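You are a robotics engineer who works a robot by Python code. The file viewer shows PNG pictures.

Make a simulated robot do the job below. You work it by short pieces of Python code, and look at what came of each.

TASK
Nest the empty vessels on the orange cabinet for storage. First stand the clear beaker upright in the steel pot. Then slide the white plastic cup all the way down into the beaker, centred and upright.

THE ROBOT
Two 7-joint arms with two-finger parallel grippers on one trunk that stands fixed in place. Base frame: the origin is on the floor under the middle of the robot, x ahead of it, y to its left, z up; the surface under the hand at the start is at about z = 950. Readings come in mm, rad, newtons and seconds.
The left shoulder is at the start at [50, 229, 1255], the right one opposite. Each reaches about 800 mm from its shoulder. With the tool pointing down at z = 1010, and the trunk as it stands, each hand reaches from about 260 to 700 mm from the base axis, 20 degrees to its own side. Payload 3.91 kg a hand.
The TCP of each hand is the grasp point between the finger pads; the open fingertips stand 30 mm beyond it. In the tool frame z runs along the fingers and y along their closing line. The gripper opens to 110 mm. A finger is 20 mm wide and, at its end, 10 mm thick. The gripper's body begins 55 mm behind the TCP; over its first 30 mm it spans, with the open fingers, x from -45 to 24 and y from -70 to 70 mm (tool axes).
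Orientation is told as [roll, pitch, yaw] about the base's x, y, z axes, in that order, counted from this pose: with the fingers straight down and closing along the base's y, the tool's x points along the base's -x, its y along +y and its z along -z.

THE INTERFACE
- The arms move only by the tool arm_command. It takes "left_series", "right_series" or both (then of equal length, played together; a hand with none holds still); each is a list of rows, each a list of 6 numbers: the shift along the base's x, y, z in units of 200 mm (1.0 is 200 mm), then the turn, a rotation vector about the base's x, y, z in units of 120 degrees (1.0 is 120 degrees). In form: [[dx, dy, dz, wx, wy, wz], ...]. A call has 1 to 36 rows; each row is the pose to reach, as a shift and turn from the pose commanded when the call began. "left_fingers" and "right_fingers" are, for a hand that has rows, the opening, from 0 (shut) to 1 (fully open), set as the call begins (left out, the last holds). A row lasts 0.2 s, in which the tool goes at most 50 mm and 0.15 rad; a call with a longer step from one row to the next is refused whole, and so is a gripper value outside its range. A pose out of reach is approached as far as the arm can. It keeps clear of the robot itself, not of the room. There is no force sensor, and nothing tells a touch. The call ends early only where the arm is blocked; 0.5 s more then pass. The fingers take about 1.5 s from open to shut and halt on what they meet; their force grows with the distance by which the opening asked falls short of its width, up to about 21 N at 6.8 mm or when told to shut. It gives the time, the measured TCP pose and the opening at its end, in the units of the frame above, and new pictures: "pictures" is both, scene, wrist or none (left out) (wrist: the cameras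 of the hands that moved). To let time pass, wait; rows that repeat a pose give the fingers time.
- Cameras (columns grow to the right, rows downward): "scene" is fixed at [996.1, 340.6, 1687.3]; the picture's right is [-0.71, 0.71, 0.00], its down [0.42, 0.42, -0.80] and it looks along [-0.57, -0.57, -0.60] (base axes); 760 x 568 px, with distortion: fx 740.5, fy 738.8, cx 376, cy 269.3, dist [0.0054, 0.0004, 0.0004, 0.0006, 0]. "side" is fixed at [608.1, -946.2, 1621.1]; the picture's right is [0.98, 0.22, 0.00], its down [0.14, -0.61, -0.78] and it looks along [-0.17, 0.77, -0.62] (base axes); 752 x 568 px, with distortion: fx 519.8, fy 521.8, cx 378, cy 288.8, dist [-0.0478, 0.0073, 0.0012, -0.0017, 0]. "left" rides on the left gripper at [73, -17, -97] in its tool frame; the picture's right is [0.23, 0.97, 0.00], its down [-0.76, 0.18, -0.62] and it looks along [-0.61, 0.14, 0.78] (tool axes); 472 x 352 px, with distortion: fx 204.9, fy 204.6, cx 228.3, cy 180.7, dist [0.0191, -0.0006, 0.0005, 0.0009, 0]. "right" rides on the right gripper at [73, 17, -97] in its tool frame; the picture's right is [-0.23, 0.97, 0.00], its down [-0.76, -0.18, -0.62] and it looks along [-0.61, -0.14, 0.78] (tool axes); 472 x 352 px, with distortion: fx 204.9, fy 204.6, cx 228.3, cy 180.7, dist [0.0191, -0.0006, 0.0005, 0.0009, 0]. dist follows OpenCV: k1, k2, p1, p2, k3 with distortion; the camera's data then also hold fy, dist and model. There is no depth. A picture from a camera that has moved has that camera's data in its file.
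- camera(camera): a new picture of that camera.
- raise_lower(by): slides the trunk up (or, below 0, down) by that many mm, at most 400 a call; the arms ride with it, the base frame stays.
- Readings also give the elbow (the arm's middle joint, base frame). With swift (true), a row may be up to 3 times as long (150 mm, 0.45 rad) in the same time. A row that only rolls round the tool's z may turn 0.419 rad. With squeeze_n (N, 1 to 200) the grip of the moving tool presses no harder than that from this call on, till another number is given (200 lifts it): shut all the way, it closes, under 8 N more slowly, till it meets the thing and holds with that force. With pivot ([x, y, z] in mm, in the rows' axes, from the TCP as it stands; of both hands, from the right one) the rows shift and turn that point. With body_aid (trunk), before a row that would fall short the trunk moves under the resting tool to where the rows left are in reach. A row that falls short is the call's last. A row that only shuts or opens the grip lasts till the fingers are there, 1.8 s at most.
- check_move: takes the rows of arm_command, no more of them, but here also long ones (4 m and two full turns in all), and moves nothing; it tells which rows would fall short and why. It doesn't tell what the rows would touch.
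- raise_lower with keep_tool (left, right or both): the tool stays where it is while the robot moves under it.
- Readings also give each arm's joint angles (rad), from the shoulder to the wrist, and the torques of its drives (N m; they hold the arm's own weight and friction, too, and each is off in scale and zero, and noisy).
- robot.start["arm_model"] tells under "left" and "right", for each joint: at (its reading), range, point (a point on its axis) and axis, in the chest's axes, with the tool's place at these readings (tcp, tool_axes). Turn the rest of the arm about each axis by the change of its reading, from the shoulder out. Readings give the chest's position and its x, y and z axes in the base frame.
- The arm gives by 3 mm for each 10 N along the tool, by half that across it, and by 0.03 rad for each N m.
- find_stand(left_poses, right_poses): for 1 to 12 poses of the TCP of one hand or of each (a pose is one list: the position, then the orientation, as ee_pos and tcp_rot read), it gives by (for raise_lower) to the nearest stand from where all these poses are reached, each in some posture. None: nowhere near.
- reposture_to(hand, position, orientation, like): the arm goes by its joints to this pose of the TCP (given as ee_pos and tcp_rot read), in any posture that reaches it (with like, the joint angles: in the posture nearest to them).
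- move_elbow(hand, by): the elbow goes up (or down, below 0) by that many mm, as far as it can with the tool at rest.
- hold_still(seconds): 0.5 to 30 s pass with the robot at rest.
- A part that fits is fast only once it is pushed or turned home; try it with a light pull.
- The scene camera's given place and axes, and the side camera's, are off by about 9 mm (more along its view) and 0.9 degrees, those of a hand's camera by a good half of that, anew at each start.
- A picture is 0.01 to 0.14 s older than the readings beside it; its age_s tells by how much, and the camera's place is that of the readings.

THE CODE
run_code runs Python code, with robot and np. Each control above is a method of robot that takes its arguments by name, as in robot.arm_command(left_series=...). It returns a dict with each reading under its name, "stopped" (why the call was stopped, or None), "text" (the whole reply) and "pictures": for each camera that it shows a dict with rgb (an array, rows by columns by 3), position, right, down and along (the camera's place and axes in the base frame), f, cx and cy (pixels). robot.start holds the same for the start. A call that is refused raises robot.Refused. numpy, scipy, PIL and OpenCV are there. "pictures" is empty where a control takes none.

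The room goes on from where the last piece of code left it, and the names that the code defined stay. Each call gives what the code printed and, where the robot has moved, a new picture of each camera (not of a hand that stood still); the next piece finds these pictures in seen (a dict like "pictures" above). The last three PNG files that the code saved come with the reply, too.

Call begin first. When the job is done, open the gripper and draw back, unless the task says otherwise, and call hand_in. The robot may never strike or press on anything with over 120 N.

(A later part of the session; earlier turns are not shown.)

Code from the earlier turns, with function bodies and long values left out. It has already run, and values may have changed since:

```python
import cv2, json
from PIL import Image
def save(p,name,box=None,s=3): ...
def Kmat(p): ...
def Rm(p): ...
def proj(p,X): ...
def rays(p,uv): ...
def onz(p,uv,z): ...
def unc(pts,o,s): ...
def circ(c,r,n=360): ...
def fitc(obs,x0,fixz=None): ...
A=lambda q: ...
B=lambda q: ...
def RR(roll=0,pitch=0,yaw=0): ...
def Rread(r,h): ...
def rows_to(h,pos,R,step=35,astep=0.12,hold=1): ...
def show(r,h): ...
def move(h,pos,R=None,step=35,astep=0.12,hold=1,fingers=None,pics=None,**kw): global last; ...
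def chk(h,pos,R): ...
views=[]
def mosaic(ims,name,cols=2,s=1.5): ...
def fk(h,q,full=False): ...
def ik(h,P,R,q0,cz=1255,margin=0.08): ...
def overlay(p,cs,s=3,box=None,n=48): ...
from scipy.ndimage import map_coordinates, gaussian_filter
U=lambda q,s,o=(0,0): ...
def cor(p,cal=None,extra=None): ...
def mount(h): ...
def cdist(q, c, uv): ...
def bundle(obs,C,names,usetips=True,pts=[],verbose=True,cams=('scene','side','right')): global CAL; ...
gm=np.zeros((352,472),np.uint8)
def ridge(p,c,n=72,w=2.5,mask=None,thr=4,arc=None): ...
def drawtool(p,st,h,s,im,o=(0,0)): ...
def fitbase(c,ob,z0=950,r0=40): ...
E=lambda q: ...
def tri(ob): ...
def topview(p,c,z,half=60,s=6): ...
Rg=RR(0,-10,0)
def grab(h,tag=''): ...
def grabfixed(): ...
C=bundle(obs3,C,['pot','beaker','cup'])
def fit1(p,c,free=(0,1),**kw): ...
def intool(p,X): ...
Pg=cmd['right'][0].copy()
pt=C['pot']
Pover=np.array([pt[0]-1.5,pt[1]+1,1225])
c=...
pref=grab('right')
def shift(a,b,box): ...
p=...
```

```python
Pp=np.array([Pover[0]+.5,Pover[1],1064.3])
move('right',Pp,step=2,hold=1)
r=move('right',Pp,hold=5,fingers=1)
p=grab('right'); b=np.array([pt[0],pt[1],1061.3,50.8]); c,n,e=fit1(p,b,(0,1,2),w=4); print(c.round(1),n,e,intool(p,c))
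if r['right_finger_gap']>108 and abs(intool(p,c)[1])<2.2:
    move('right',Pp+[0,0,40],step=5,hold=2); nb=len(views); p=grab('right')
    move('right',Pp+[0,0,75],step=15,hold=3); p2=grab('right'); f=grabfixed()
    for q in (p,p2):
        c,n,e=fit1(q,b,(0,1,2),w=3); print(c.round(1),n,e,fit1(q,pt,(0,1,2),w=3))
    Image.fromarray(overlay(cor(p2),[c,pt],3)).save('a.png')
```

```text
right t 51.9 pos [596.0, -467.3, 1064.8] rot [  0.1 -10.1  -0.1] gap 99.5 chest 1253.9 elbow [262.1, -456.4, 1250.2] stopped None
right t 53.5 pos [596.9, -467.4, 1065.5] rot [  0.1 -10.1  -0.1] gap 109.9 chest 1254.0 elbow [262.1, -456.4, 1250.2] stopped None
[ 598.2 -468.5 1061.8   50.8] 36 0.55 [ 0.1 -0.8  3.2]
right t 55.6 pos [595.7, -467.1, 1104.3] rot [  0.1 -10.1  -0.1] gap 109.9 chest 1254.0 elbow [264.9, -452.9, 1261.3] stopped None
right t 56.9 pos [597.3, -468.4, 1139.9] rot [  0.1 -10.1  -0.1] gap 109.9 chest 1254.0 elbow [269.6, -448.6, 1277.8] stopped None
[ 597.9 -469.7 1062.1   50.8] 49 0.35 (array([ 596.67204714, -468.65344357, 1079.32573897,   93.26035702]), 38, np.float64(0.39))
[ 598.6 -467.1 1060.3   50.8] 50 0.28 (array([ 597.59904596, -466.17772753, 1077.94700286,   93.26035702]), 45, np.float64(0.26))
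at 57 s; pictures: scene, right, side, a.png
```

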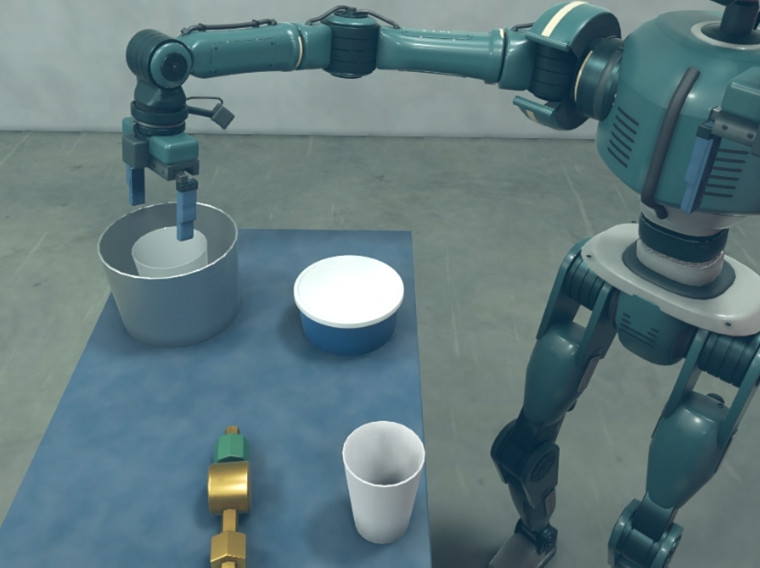

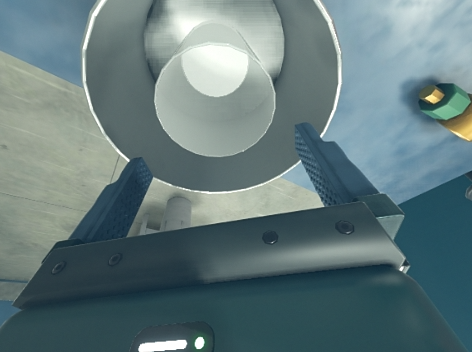

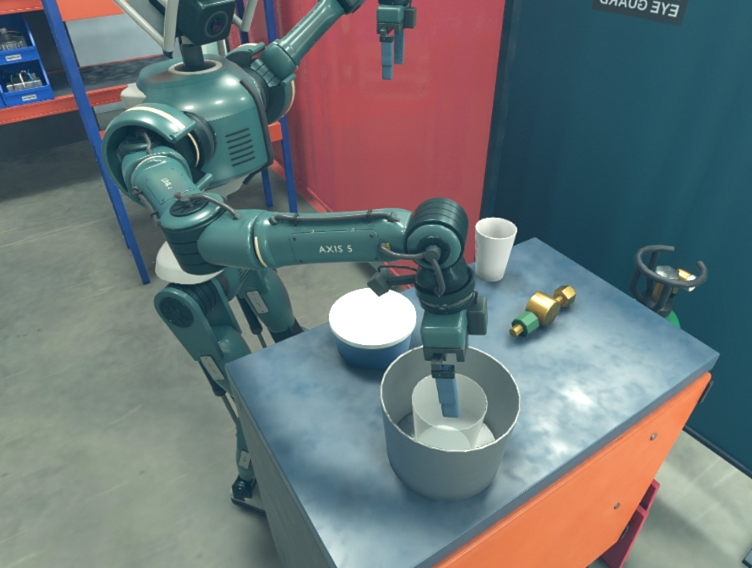

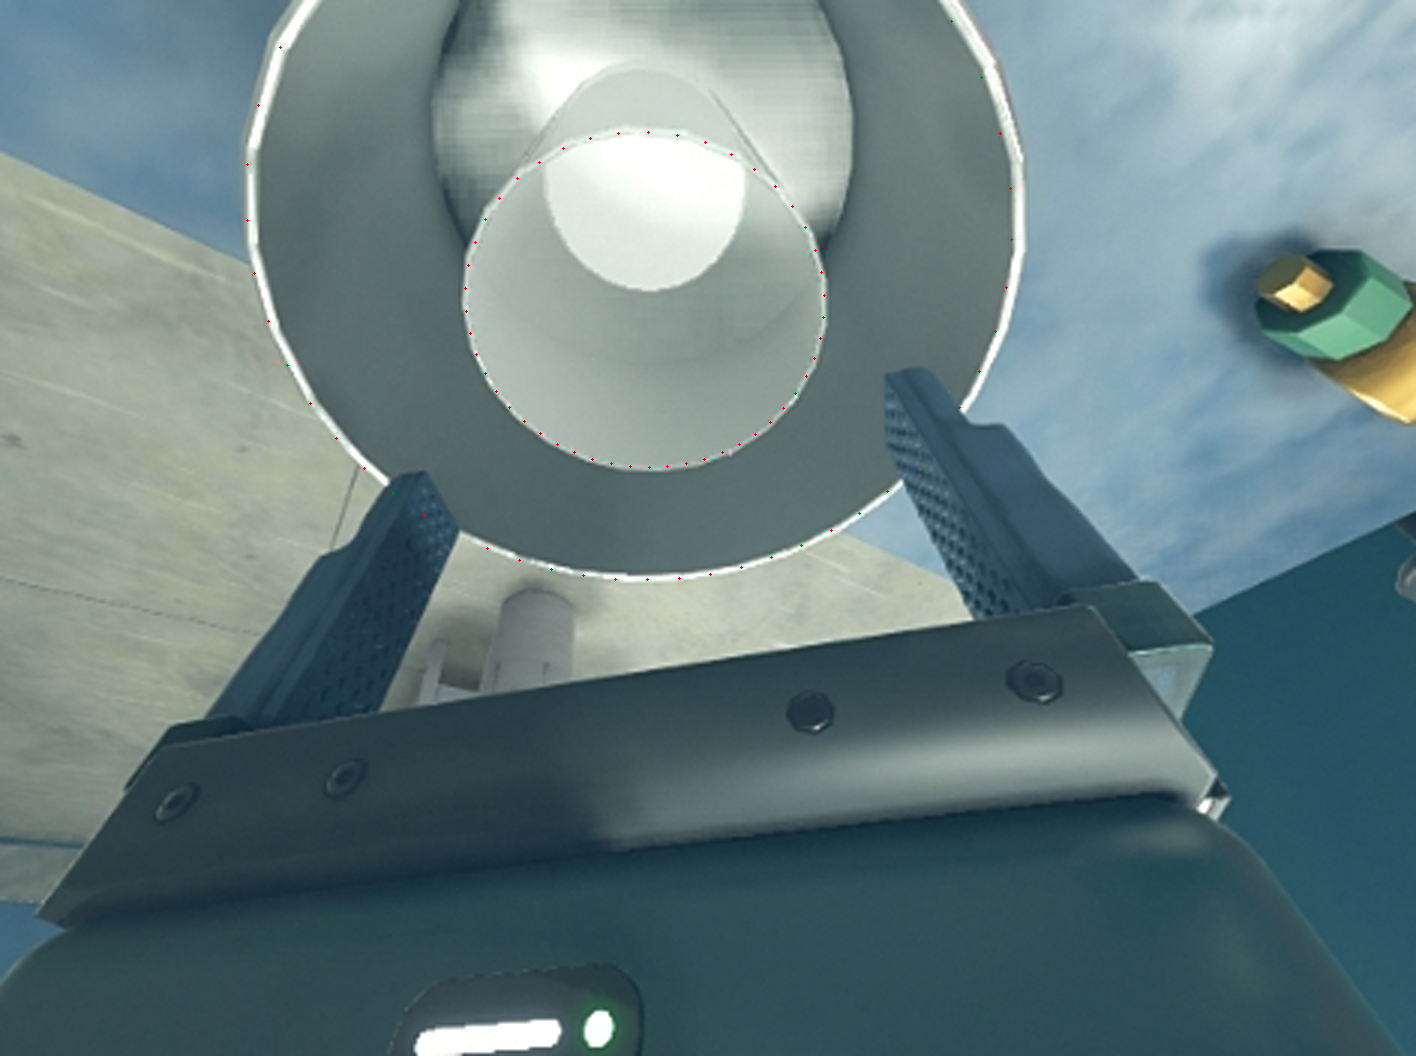

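```python
B2=np.array([pt[0]+1.1,pt[1]-1.0,1061.0,50.8])
cp=np.array(C['cup'])
Rc=RR(0,-10,12)
move('right',[575,-330,1160],Rg,step=35,hold=0)
f_before=grabfixed()
move('right',[590,-120,1150],Rc,step=35,hold=0)
Pc=cp[:3]-Rc@[0,0,24.5]
print(Pc)
c=chk('right',Pc+[0,0,14],Rc)
if 'every row' in c['text']:
    move('right',Pc+[0,0,30],Rc,step=20,hold=1)
    move('right',Pc+[0,0,12],Rc,step=6,hold=3)
    p=grab('right'); c,n,e=fit1(p,cp,(0,1,2),w=3); print(c.round(1),n,e,intool(p,c),p['tcp'].round(1))
    Image.fromarray(overlay(cor(p),[c],3)).save('a.png')
for k in ('scene','side'): print(k,fit1(f_before[k],B2,(0,1),thr=3),fit1(f_before[k],pt,(0,1)))
```

```text
right t 58.5 pos [574.5, -329.5, 1157.2] rot [  0.  -10.1  -0.1] gap 109.9 chest 1254.2 elbow [270.4, -447.2, 1283.1] stopped None
right t 60.3 pos [589.9, -121.4, 1149.5] rot [-0.2 -9.9 12.1] gap 109.9 chest 1255.9 elbow [340.7, -333.1, 1286.8] stopped None
[ 635.56242604   -3.88442726 1087.46221069]
every row is in reach
right t 62.3 pos [634.5, -5.6, 1118.5] rot [-0.1 -9.9 12.1] gap 109.9 chest 1258.1 elbow [357.5, -180.3, 1276.9] stopped None
right t 63.6 pos [634.8, -2.7, 1099.2] rot [-0.1 -9.9 12.1] gap 109.9 chest 1258.1 elbow [359.4, -179.9, 1265.4] stopped None
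[ 639.3   -2.6 1064.8   40.7] 69 0.26 [ 2.4 -0.  35.8] [ 635.5   -3.3 1100.4]
scene (array([ 598.32705009, -470.09936434, 1061.        ,   50.8       ]), 24, np.float64(0.31)) (array([ 598.07166444, -467.90859686, 1077.83081151,   93.26035702]), 64, np.float64(0.13))
side (array([ 598.70498035, -466.95970102, 1061.        ,   50.8       ]), 41, np.float64(0.64)) (array([ 597.98067364, -467.73925903, 1077.83081151,   93.26035702]), 68, np.float64(0.23))
at 64 s; pictures: scene, right, side, a.png
```

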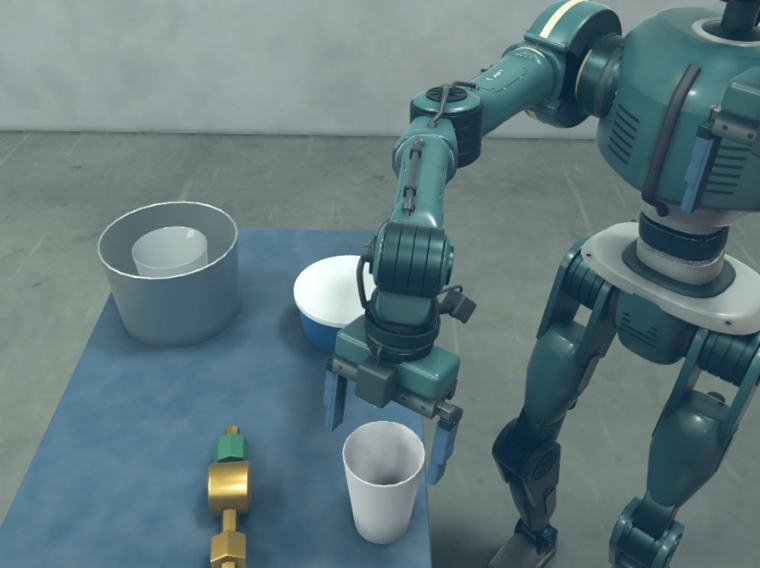

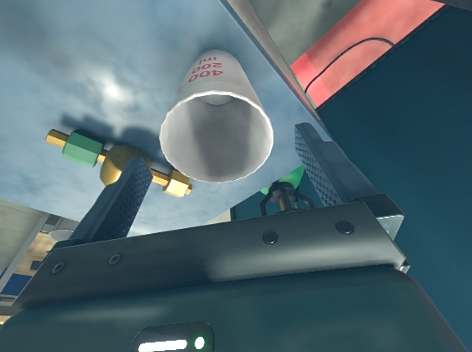

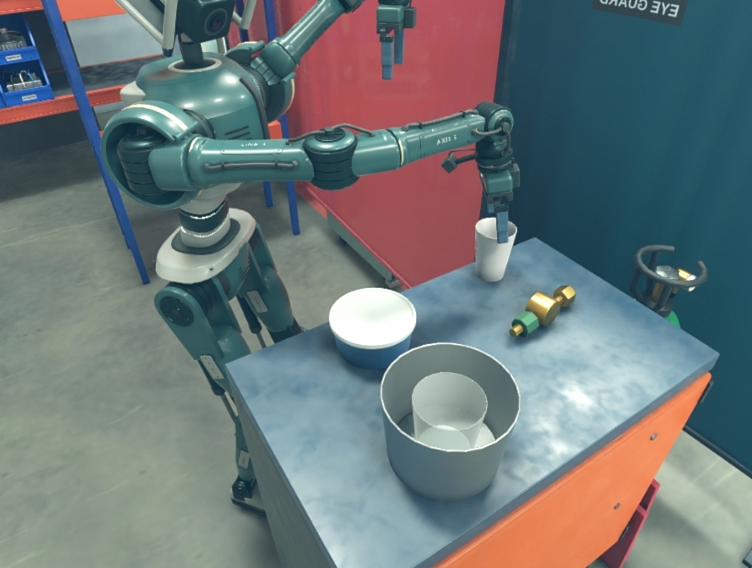

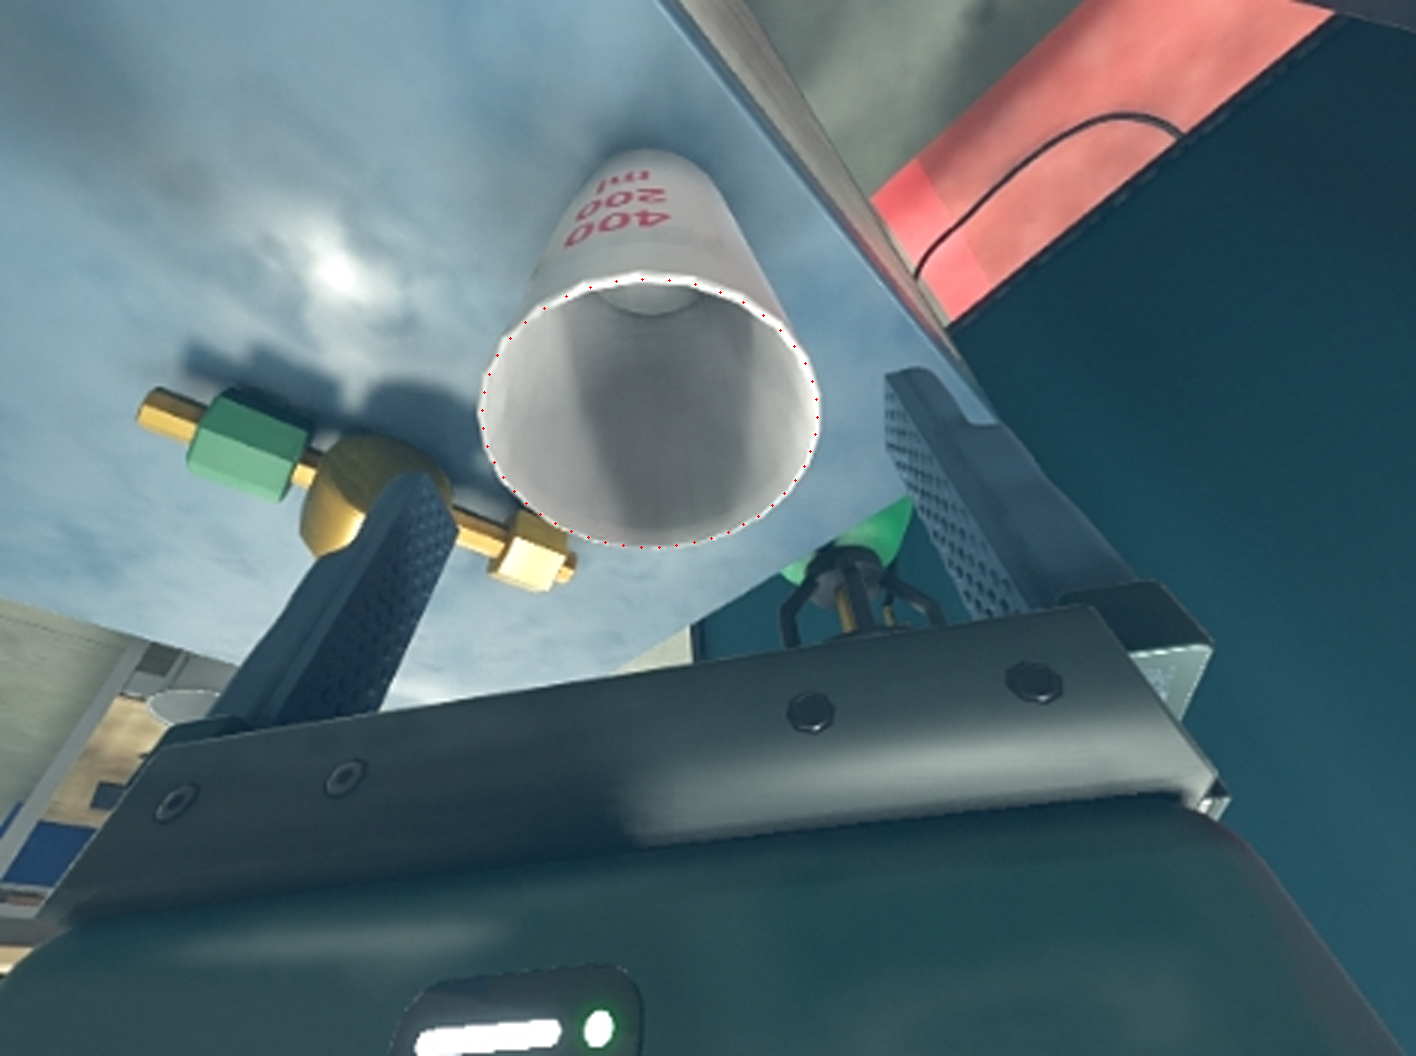

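```python
Pc=Pc+[0,0,0.2]
move('right',Pc,Rc,step=3,hold=3,fingers=90/110)
p=grab('right'); f=grabfixed()
gm0=gm.copy(); gm=np.zeros_like(gm0); gm[215:]=1
c,n,e=fit1(p,cp,(0,1,2),w=3); print(c.round(1),n,e,intool(p,c),p['tcp'].round(1))
Image.fromarray(overlay(cor(p),[c],4,(100,30,340,230))).save('a.png')
save(f['scene'],'b.png',(320,380,460,500),8)
```

```text
right t 65.1 pos [635.1, -3.5, 1088.2] rot [-0.1 -9.9 12.1] gap 90.2 chest 1258.1 elbow [356.7, -182.0, 1262.2] stopped None
[ 639.6   -3.7 1063.6   40.7] 66 0.28 [ 0.6 -0.4 24.3] [ 636.    -4.  1087.6]
at 65 s; pictures: scene, right, side, a.png, b.png
```

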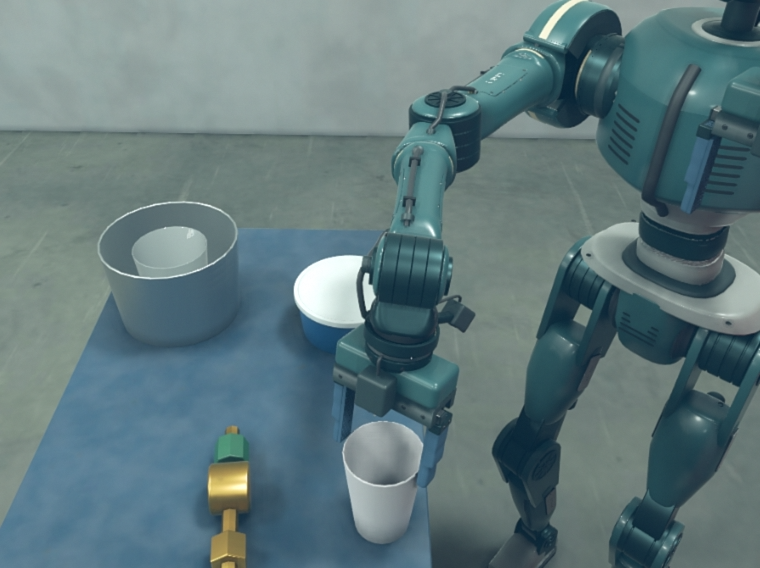

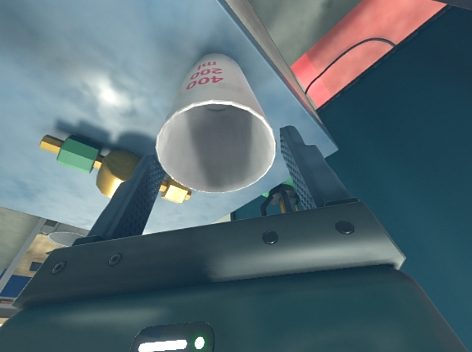

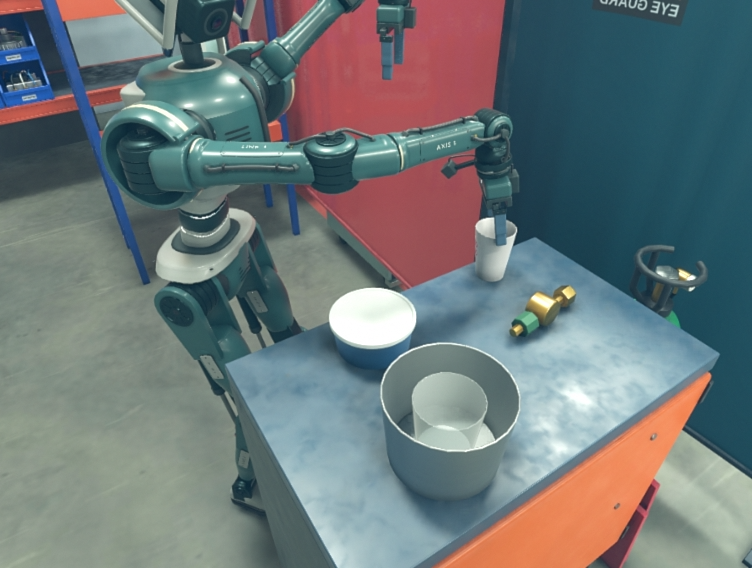

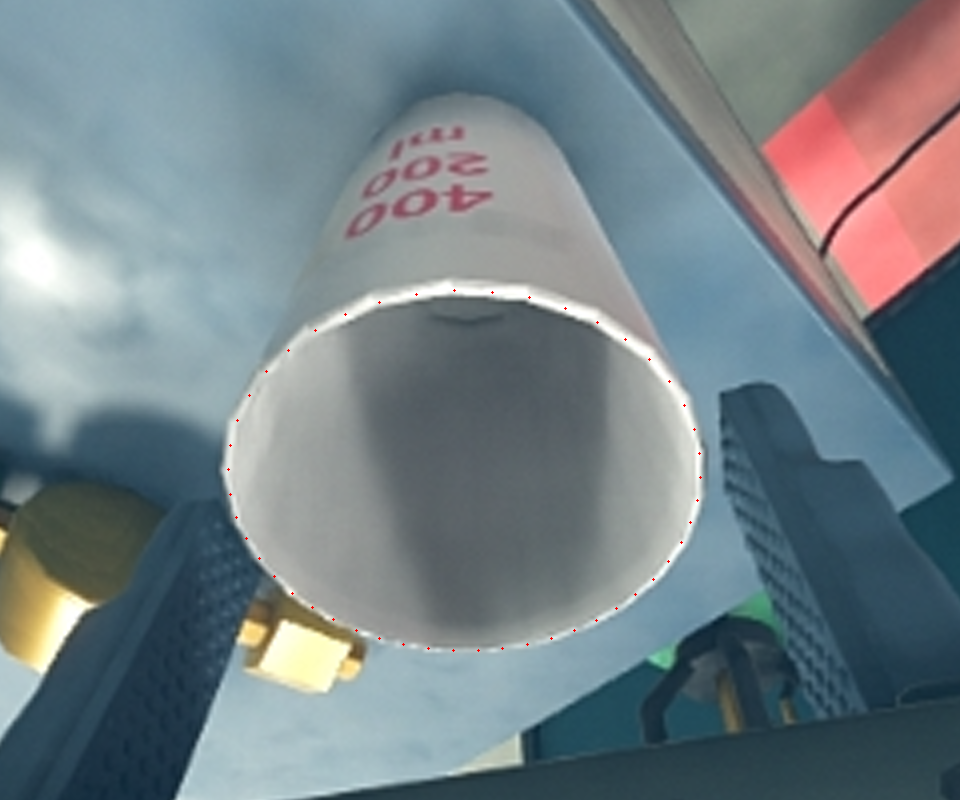

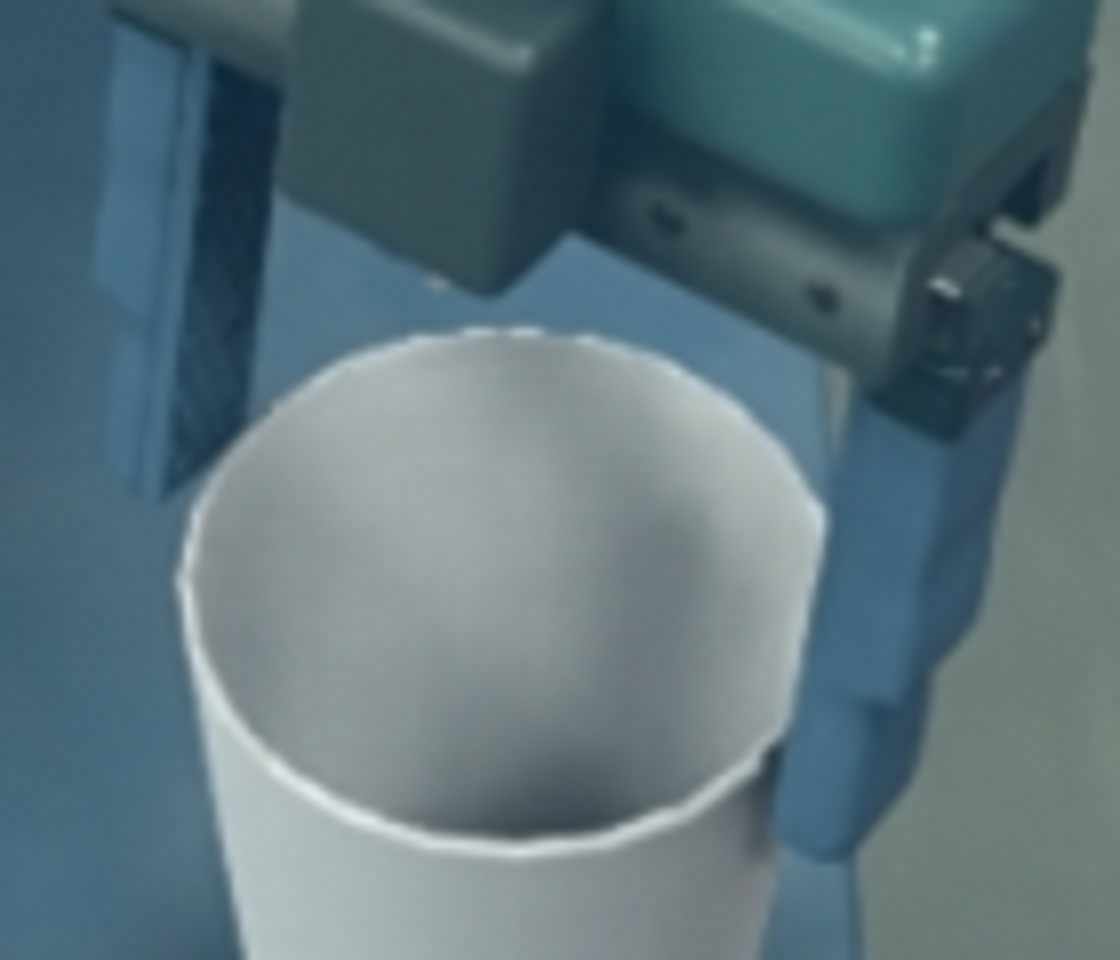

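```python
p_open=p
r=move('right',Pc,Rc,hold=8,fingers=0,squeeze_n=7)
p=grab('right'); c,n,e=fit1(p,cp,(0,1,2),w=3); print(c.round(1),n,e,intool(p,c)); p_cl=p
lab=(178,55,235,97)
print('label shift',shift(p_open,p,lab))
if 76<r['right_finger_gap']<85:
    move('right',Pc+[0,0,8],step=2,hold=2)
    p=grab('right'); c,n,e=fit1(p,cp+[0,0,8,0],(0,1,2),w=3); print(c.round(1),n,e,intool(p,c),shift(p_open,p,lab))
    last=robot.hold_still(seconds=4)
    p=grab('right'); c,n,e=fit1(p,cp+[0,0,8,0],(0,1,2),w=3); print(c.round(1),n,e,intool(p,c),shift(p_open,p,lab),last['right_finger_gap'])
    f=grabfixed()
    mosaic([overlay(cor(p),[c,c-[0,0,113.5,9.3]],4,(100,30,340,230)),overlay(cor(f['scene']),[c,c-[0,0,113.5,9.3]],4,(270,368,510,568))],'a.png',2,1)
```

```text
right t 67.7 pos [635.1, -3.5, 1088.3] rot [-0.1 -9.9 12.1] gap 79.5 chest 1258.1 elbow [356.7, -182.0, 1262.2] stopped None
[ 641.    -3.9 1061.6   40.7] 62 0.7 [-0.4 -1.  26.6]
label shift (array([-0.45,  0.14], dtype=float32), 0.98)
right t 69.0 pos [636.3, -4.8, 1095.7] rot [-0.1 -9.9 12.1] gap 79.5 chest 1258.1 elbow [357.9, -182.5, 1268.2] stopped None
[ 641.9   -3.7 1070.2   40.7] 58 0.69 [-0.4 -1.  26.7] (array([-0.47,  0.07], dtype=float32), 0.95)
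[ 641.9   -3.8 1070.1   40.7] 56 0.71 [-0.4 -1.  26.7] (array([-0.48,  0.07], dtype=float32), 0.95) 79.5
at 73 s; pictures: scene, right, side, a.png
```

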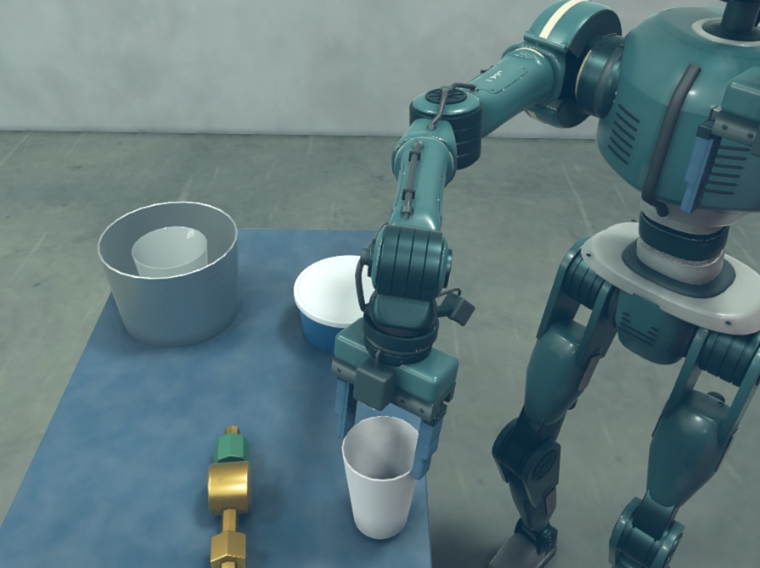

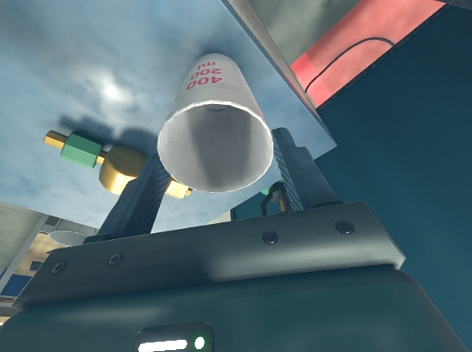

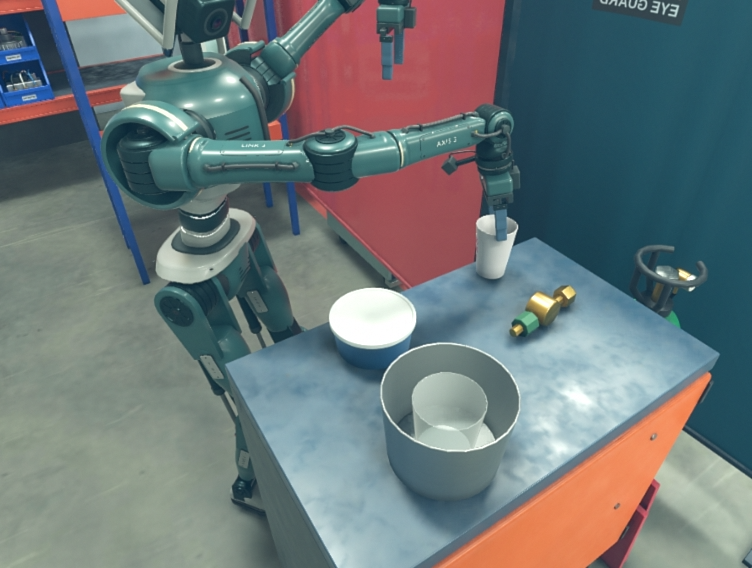

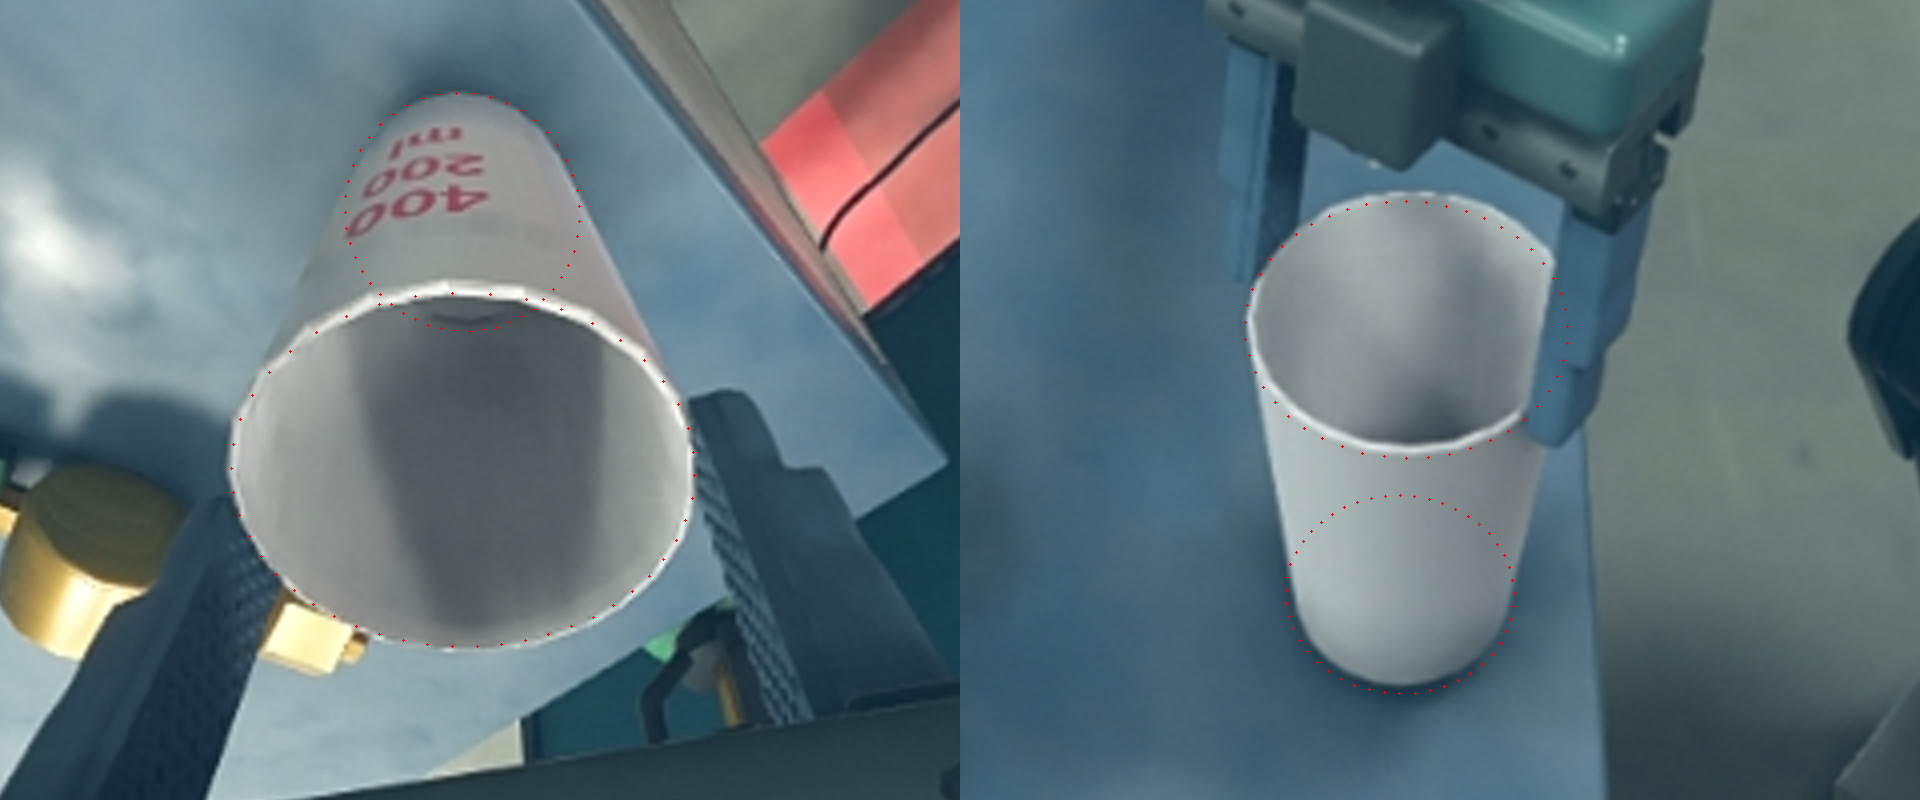

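```python
cin=np.array([0.6,-0.7,24.3])
move('right',[628,-30,1108],Rc,step=8,hold=0)
move('right',[592,-200,1120],Rg,step=12,hold=1)
p=grab('right'); print(shift(p_open,p,lab))
move('right',[592,-230,1238],Rg,step=12,hold=2)
p=grab('right'); print(shift(p_open,p,lab))
Pov=B2[:3]-Rg@cin; Pov[2]=1238; print(Pov); chk('right',Pov,Rg)
f=grabfixed(); c=np.r_[np.array(last['right_ee_pos'])+Rg@cin,40.7]
mosaic([overlay(cor(f['scene']),[c,c-[0,0,113.5,9.3]],4,(180,160,400,360)),overlay(cor(f['side']),[c,c-[0,0,113.5,9.3]],4,(350,160,570,360))],'a.png',2,1)
```

```text
right t 74.6 pos [628.6, -28.7, 1107.3] rot [  0.1 -10.1  12.1] gap 79.5 chest 1258.8 elbow [359.9, -221.0, 1271.3] stopped None
right t 77.9 pos [592.6, -198.6, 1120.0] rot [ -0.3 -10.    0.1] gap 79.5 chest 1255.0 elbow [321.4, -380.5, 1272.1] stopped None
(array([-0.45,  0.06], dtype=float32), 0.89)
right t 80.5 pos [591.6, -229.5, 1238.4] rot [-0.3 -9.9  0.1] gap 79.5 chest 1260.7 elbow [316.0, -372.5, 1324.5] stopped None
(array([-0.53,  0.03], dtype=float32), 0.78)
[ 595.52723377 -468.10980781 1238.        ]
every row is in reach
at 81 s; pictures: scene, right, side, a.png
```

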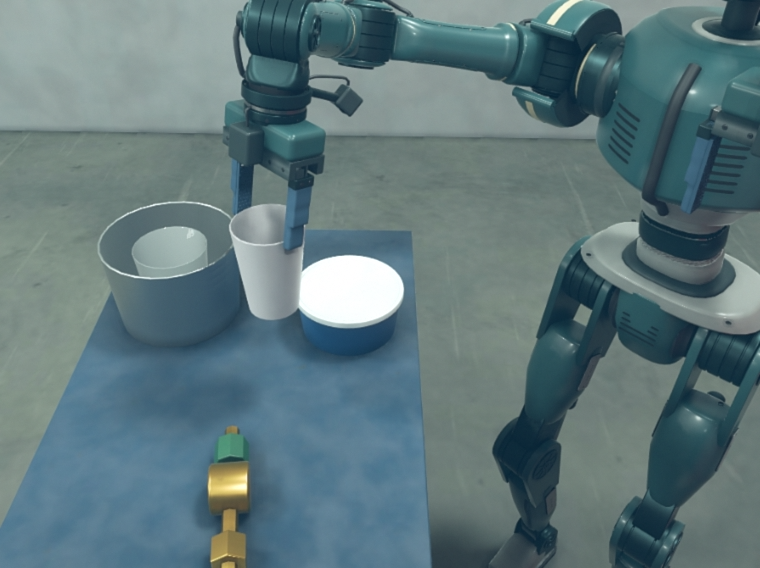

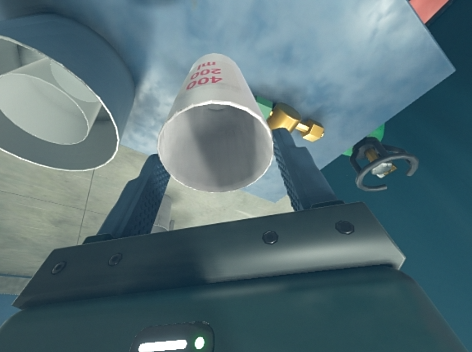

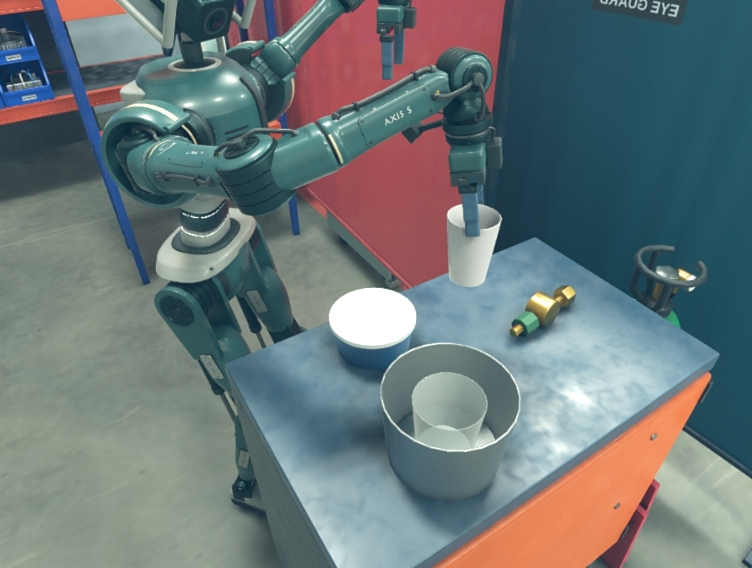

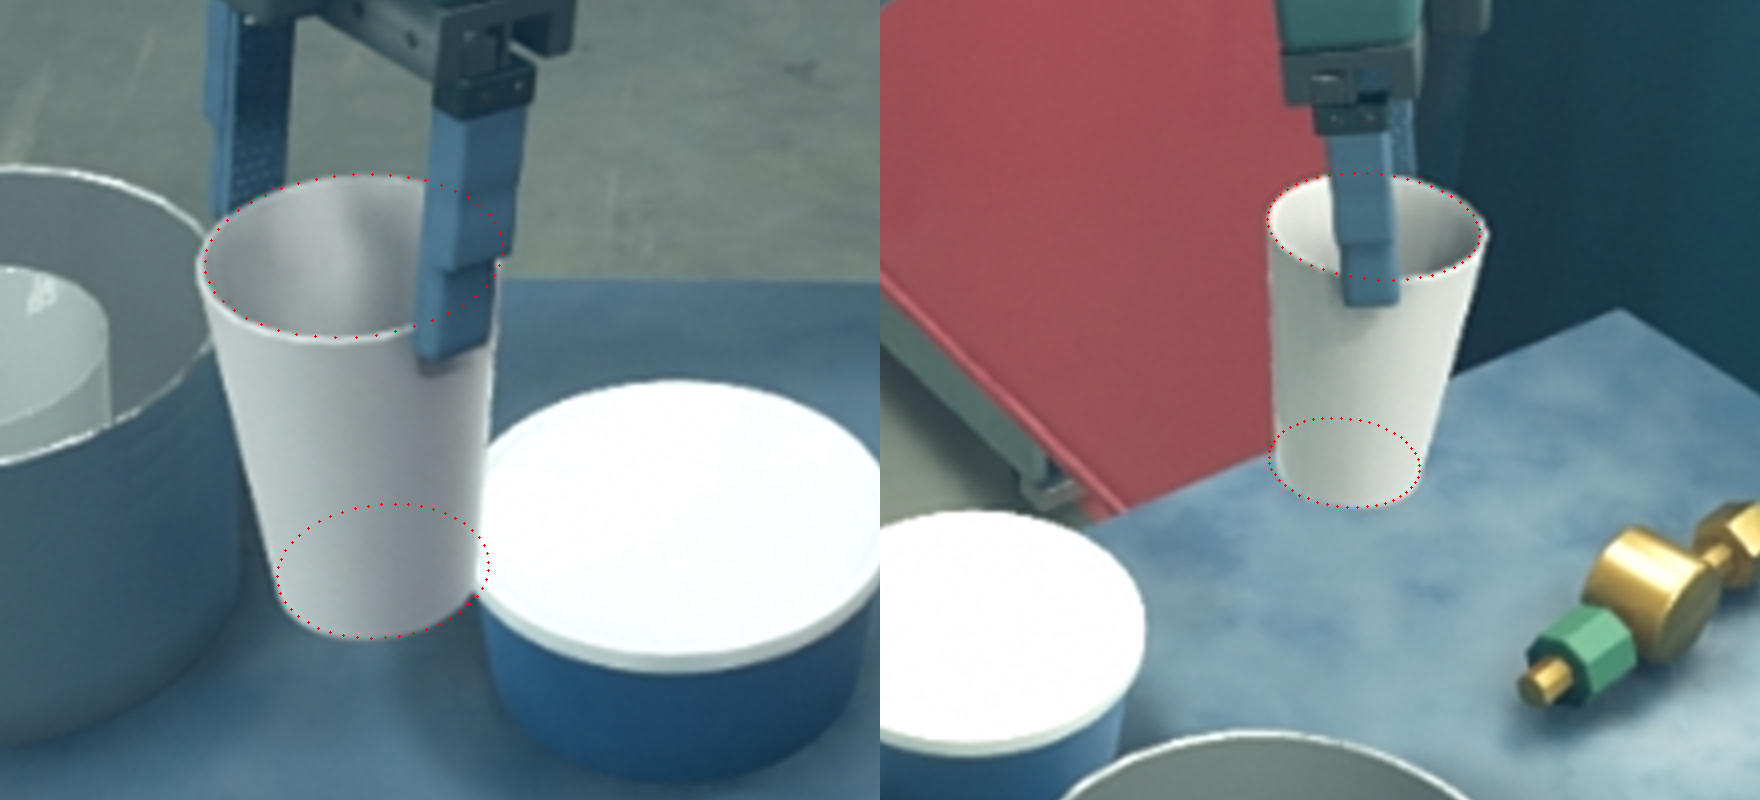

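```python
move('right',Pov,Rg,step=12,hold=1)
move('right',[Pov[0],Pov[1],1205],Rg,step=8,hold=3)
p=grab('right'); f=grabfixed(); print(shift(p_open,p,(185,60,235,95)))
c=np.r_[p['tcp']+p['Rt']@cin,40.7]; b=fit1(p,B2,(0,1),w=3,thr=3); pp=fit1(p,pt,(0,1,2),w=3)
print('cup',c.round(1),'beaker',b,'pot',pp)
cs=[c,c-[0,0,113.5,9.3],B2]
mosaic([overlay(cor(p),cs,3,(90,0,350,220)),overlay(cor(f['scene']),cs,3,(40,100,300,320)),overlay(cor(f['side']),cs,3,(320,280,580,500))],'a.png',2,1)
```

```text
right t 84.9 pos [593.9, -468.6, 1239.3] rot [-0.3 -9.9  0.2] gap 79.5 chest 1260.8 elbow [282.2, -426.8, 1326.2] stopped None
right t 86.6 pos [595.0, -468.4, 1205.3] rot [ -0.3 -10.    0.1] gap 79.5 chest 1260.8 elbow [274.1, -439.4, 1304.3] stopped None
(array([-0.51,  0.24], dtype=float32), 0.77)
cup [ 600.4 -468.6 1181.7   40.7] beaker (array([ 598.92713482, -467.53727522, 1061.        ,   50.8       ]), 28, np.float64(0.34)) pot (array([ 598.1231029 , -466.71170703, 1077.9939788 ,   93.26035702]), 32, np.float64(0.14))
at 87 s; pictures: scene, right, side, a.png
```

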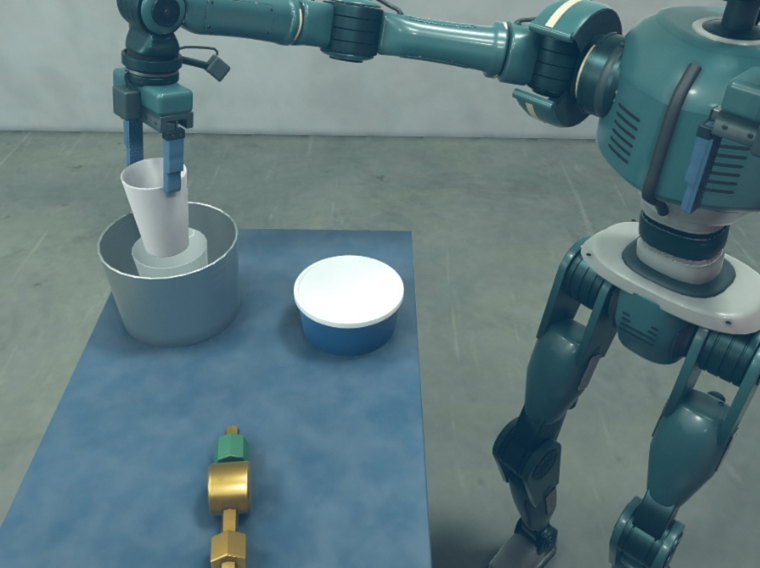

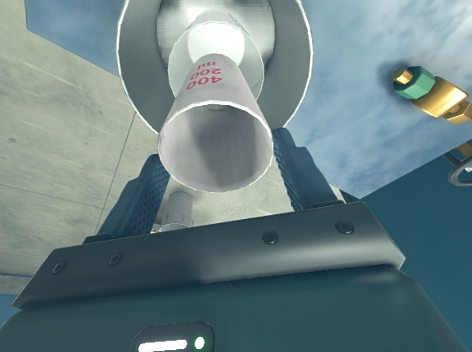

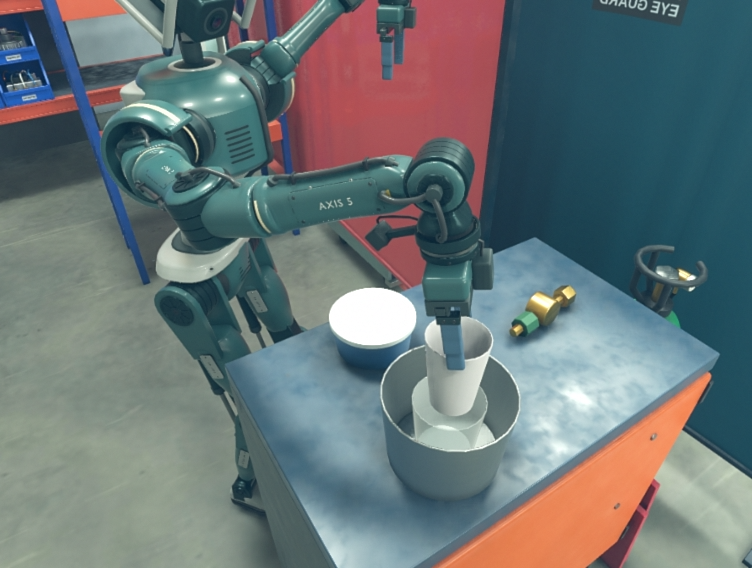

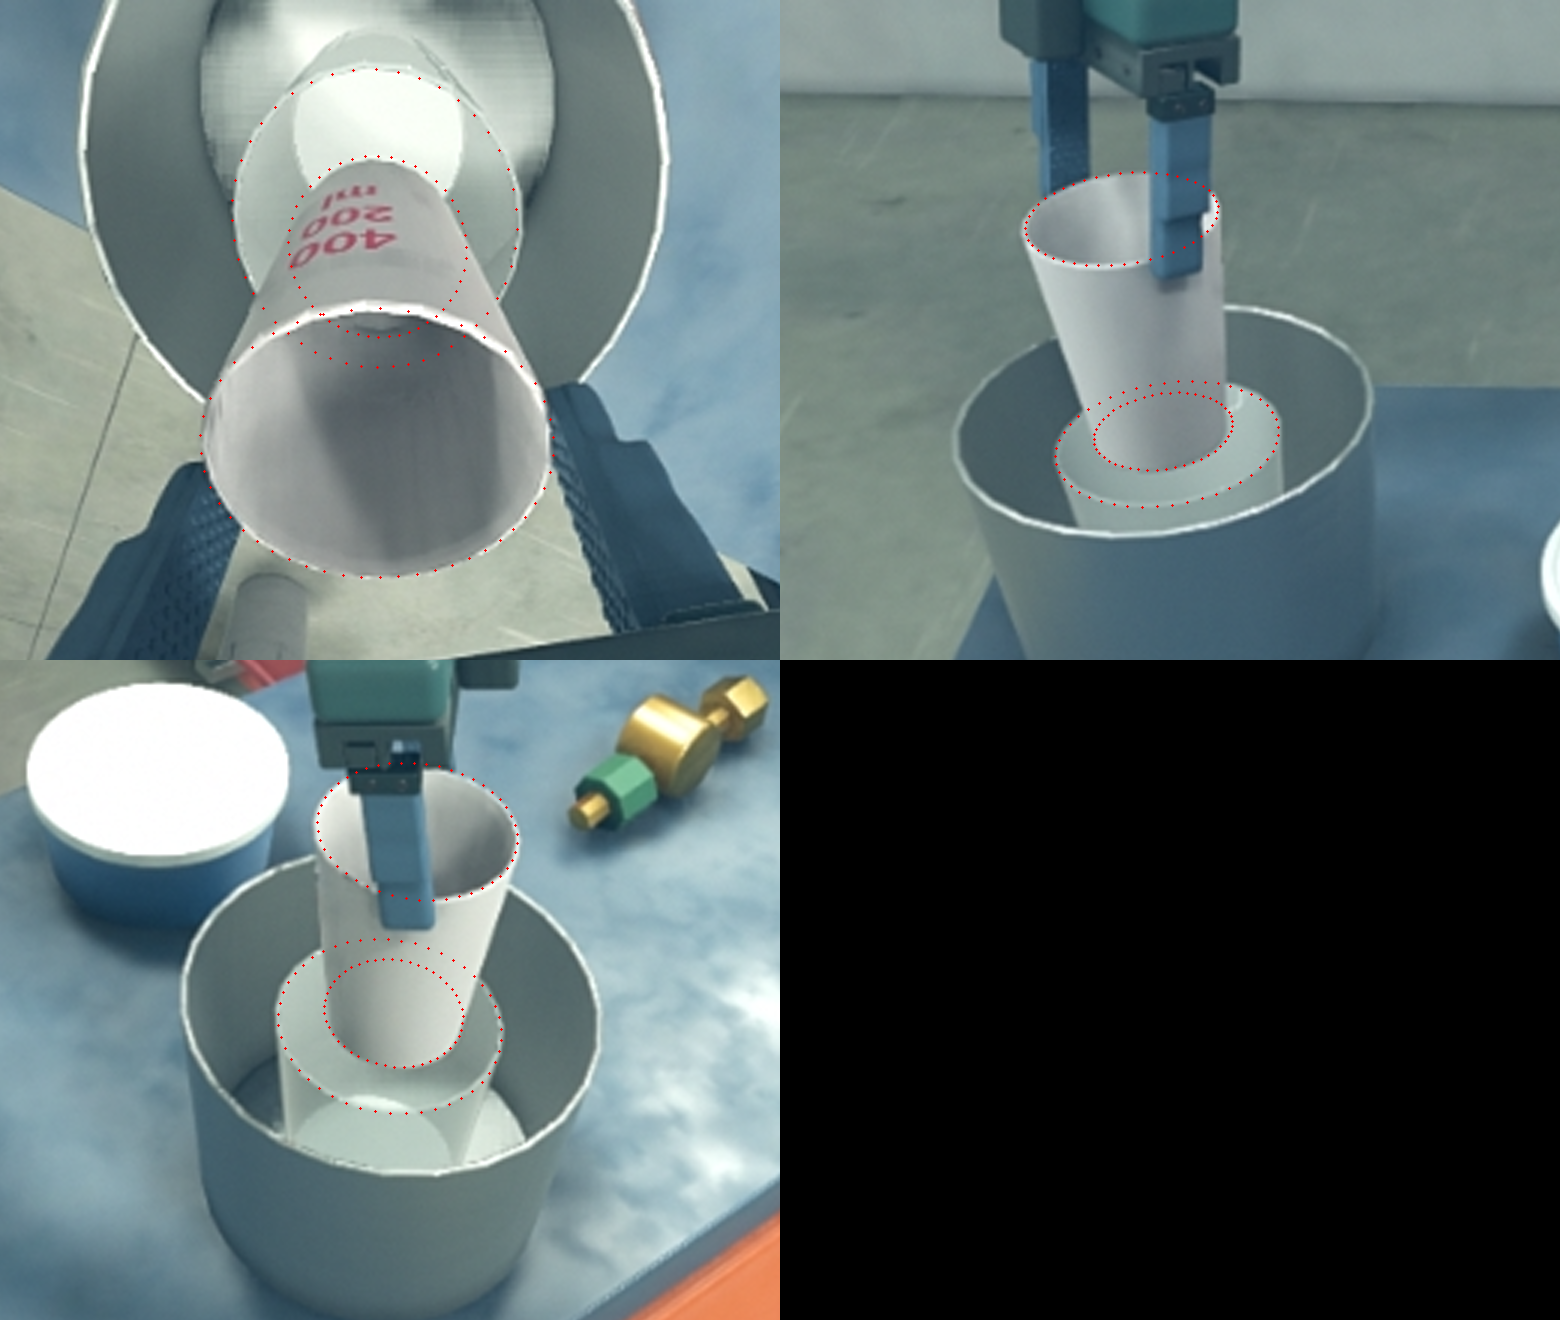

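```python
xy=Pov[:2]+[-0.8,0.5]
move('right',[*xy,1140],Rg,step=8,hold=2)
p=grab('right'); c=np.r_[p['tcp']+p['Rt']@cin,40.7]; print(c.round(1),fit1(p,pt,(0,1,2),w=3),shift(p_open,p,(185,60,235,95)))
move('right',[*xy,1104],Rg,step=5,hold=3)
p=grab('right'); f=grabfixed(); c=np.r_[p['tcp']+p['Rt']@cin,40.7]; print(c.round(1),fit1(p,pt,(0,1,2),w=3),shift(p_open,p,(185,60,235,95)),last['right_joint torques'])
b=fit1(p,B2,(0,1),w=3,thr=3); print(b)
cs=[c,B2]
mosaic([overlay(cor(p),[b[0]],4,(110,30,320,220)),overlay(cor(f['scene']),cs,6,(100,190,240,316.7))[:760],overlay(cor(f['side']),cs,6,(380,340,520,466.7))[:760]],'a.png',2,1)
```

```text
right t 88.9 pos [595.3, -466.6, 1139.1] rot [  0.1 -10.3  -0.1] gap 79.5 chest 1260.3 elbow [264.2, -452.6, 1277.4] stopped None
[ 599.6 -466.8 1115.2   40.7] (array([ 597.1906175 , -465.81690119, 1077.47936951,   93.26035702]), 47, np.float64(0.35)) None
right t 91.2 pos [594.9, -466.9, 1103.9] rot [  0.1 -10.3  -0.1] gap 79.5 chest 1260.3 elbow [260.8, -456.9, 1262.6] stopped None
[ 599.  -468.7 1079.8   40.7] (array([ 597.48210189, -467.10228383, 1077.79428839,   93.26035702]), 35, np.float64(0.47)) (array([-6.9 ,  2.12], dtype=float32), 0.34) [15.2, -0.5, 5.47, -0.51, 0.01, 0.17, -0.1]
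(array([ 598.63068625, -468.15077511, 1061.        ,   50.8       ]), 38, np.float64(0.57))
at 91 s; pictures: scene, right, side, a.png
```

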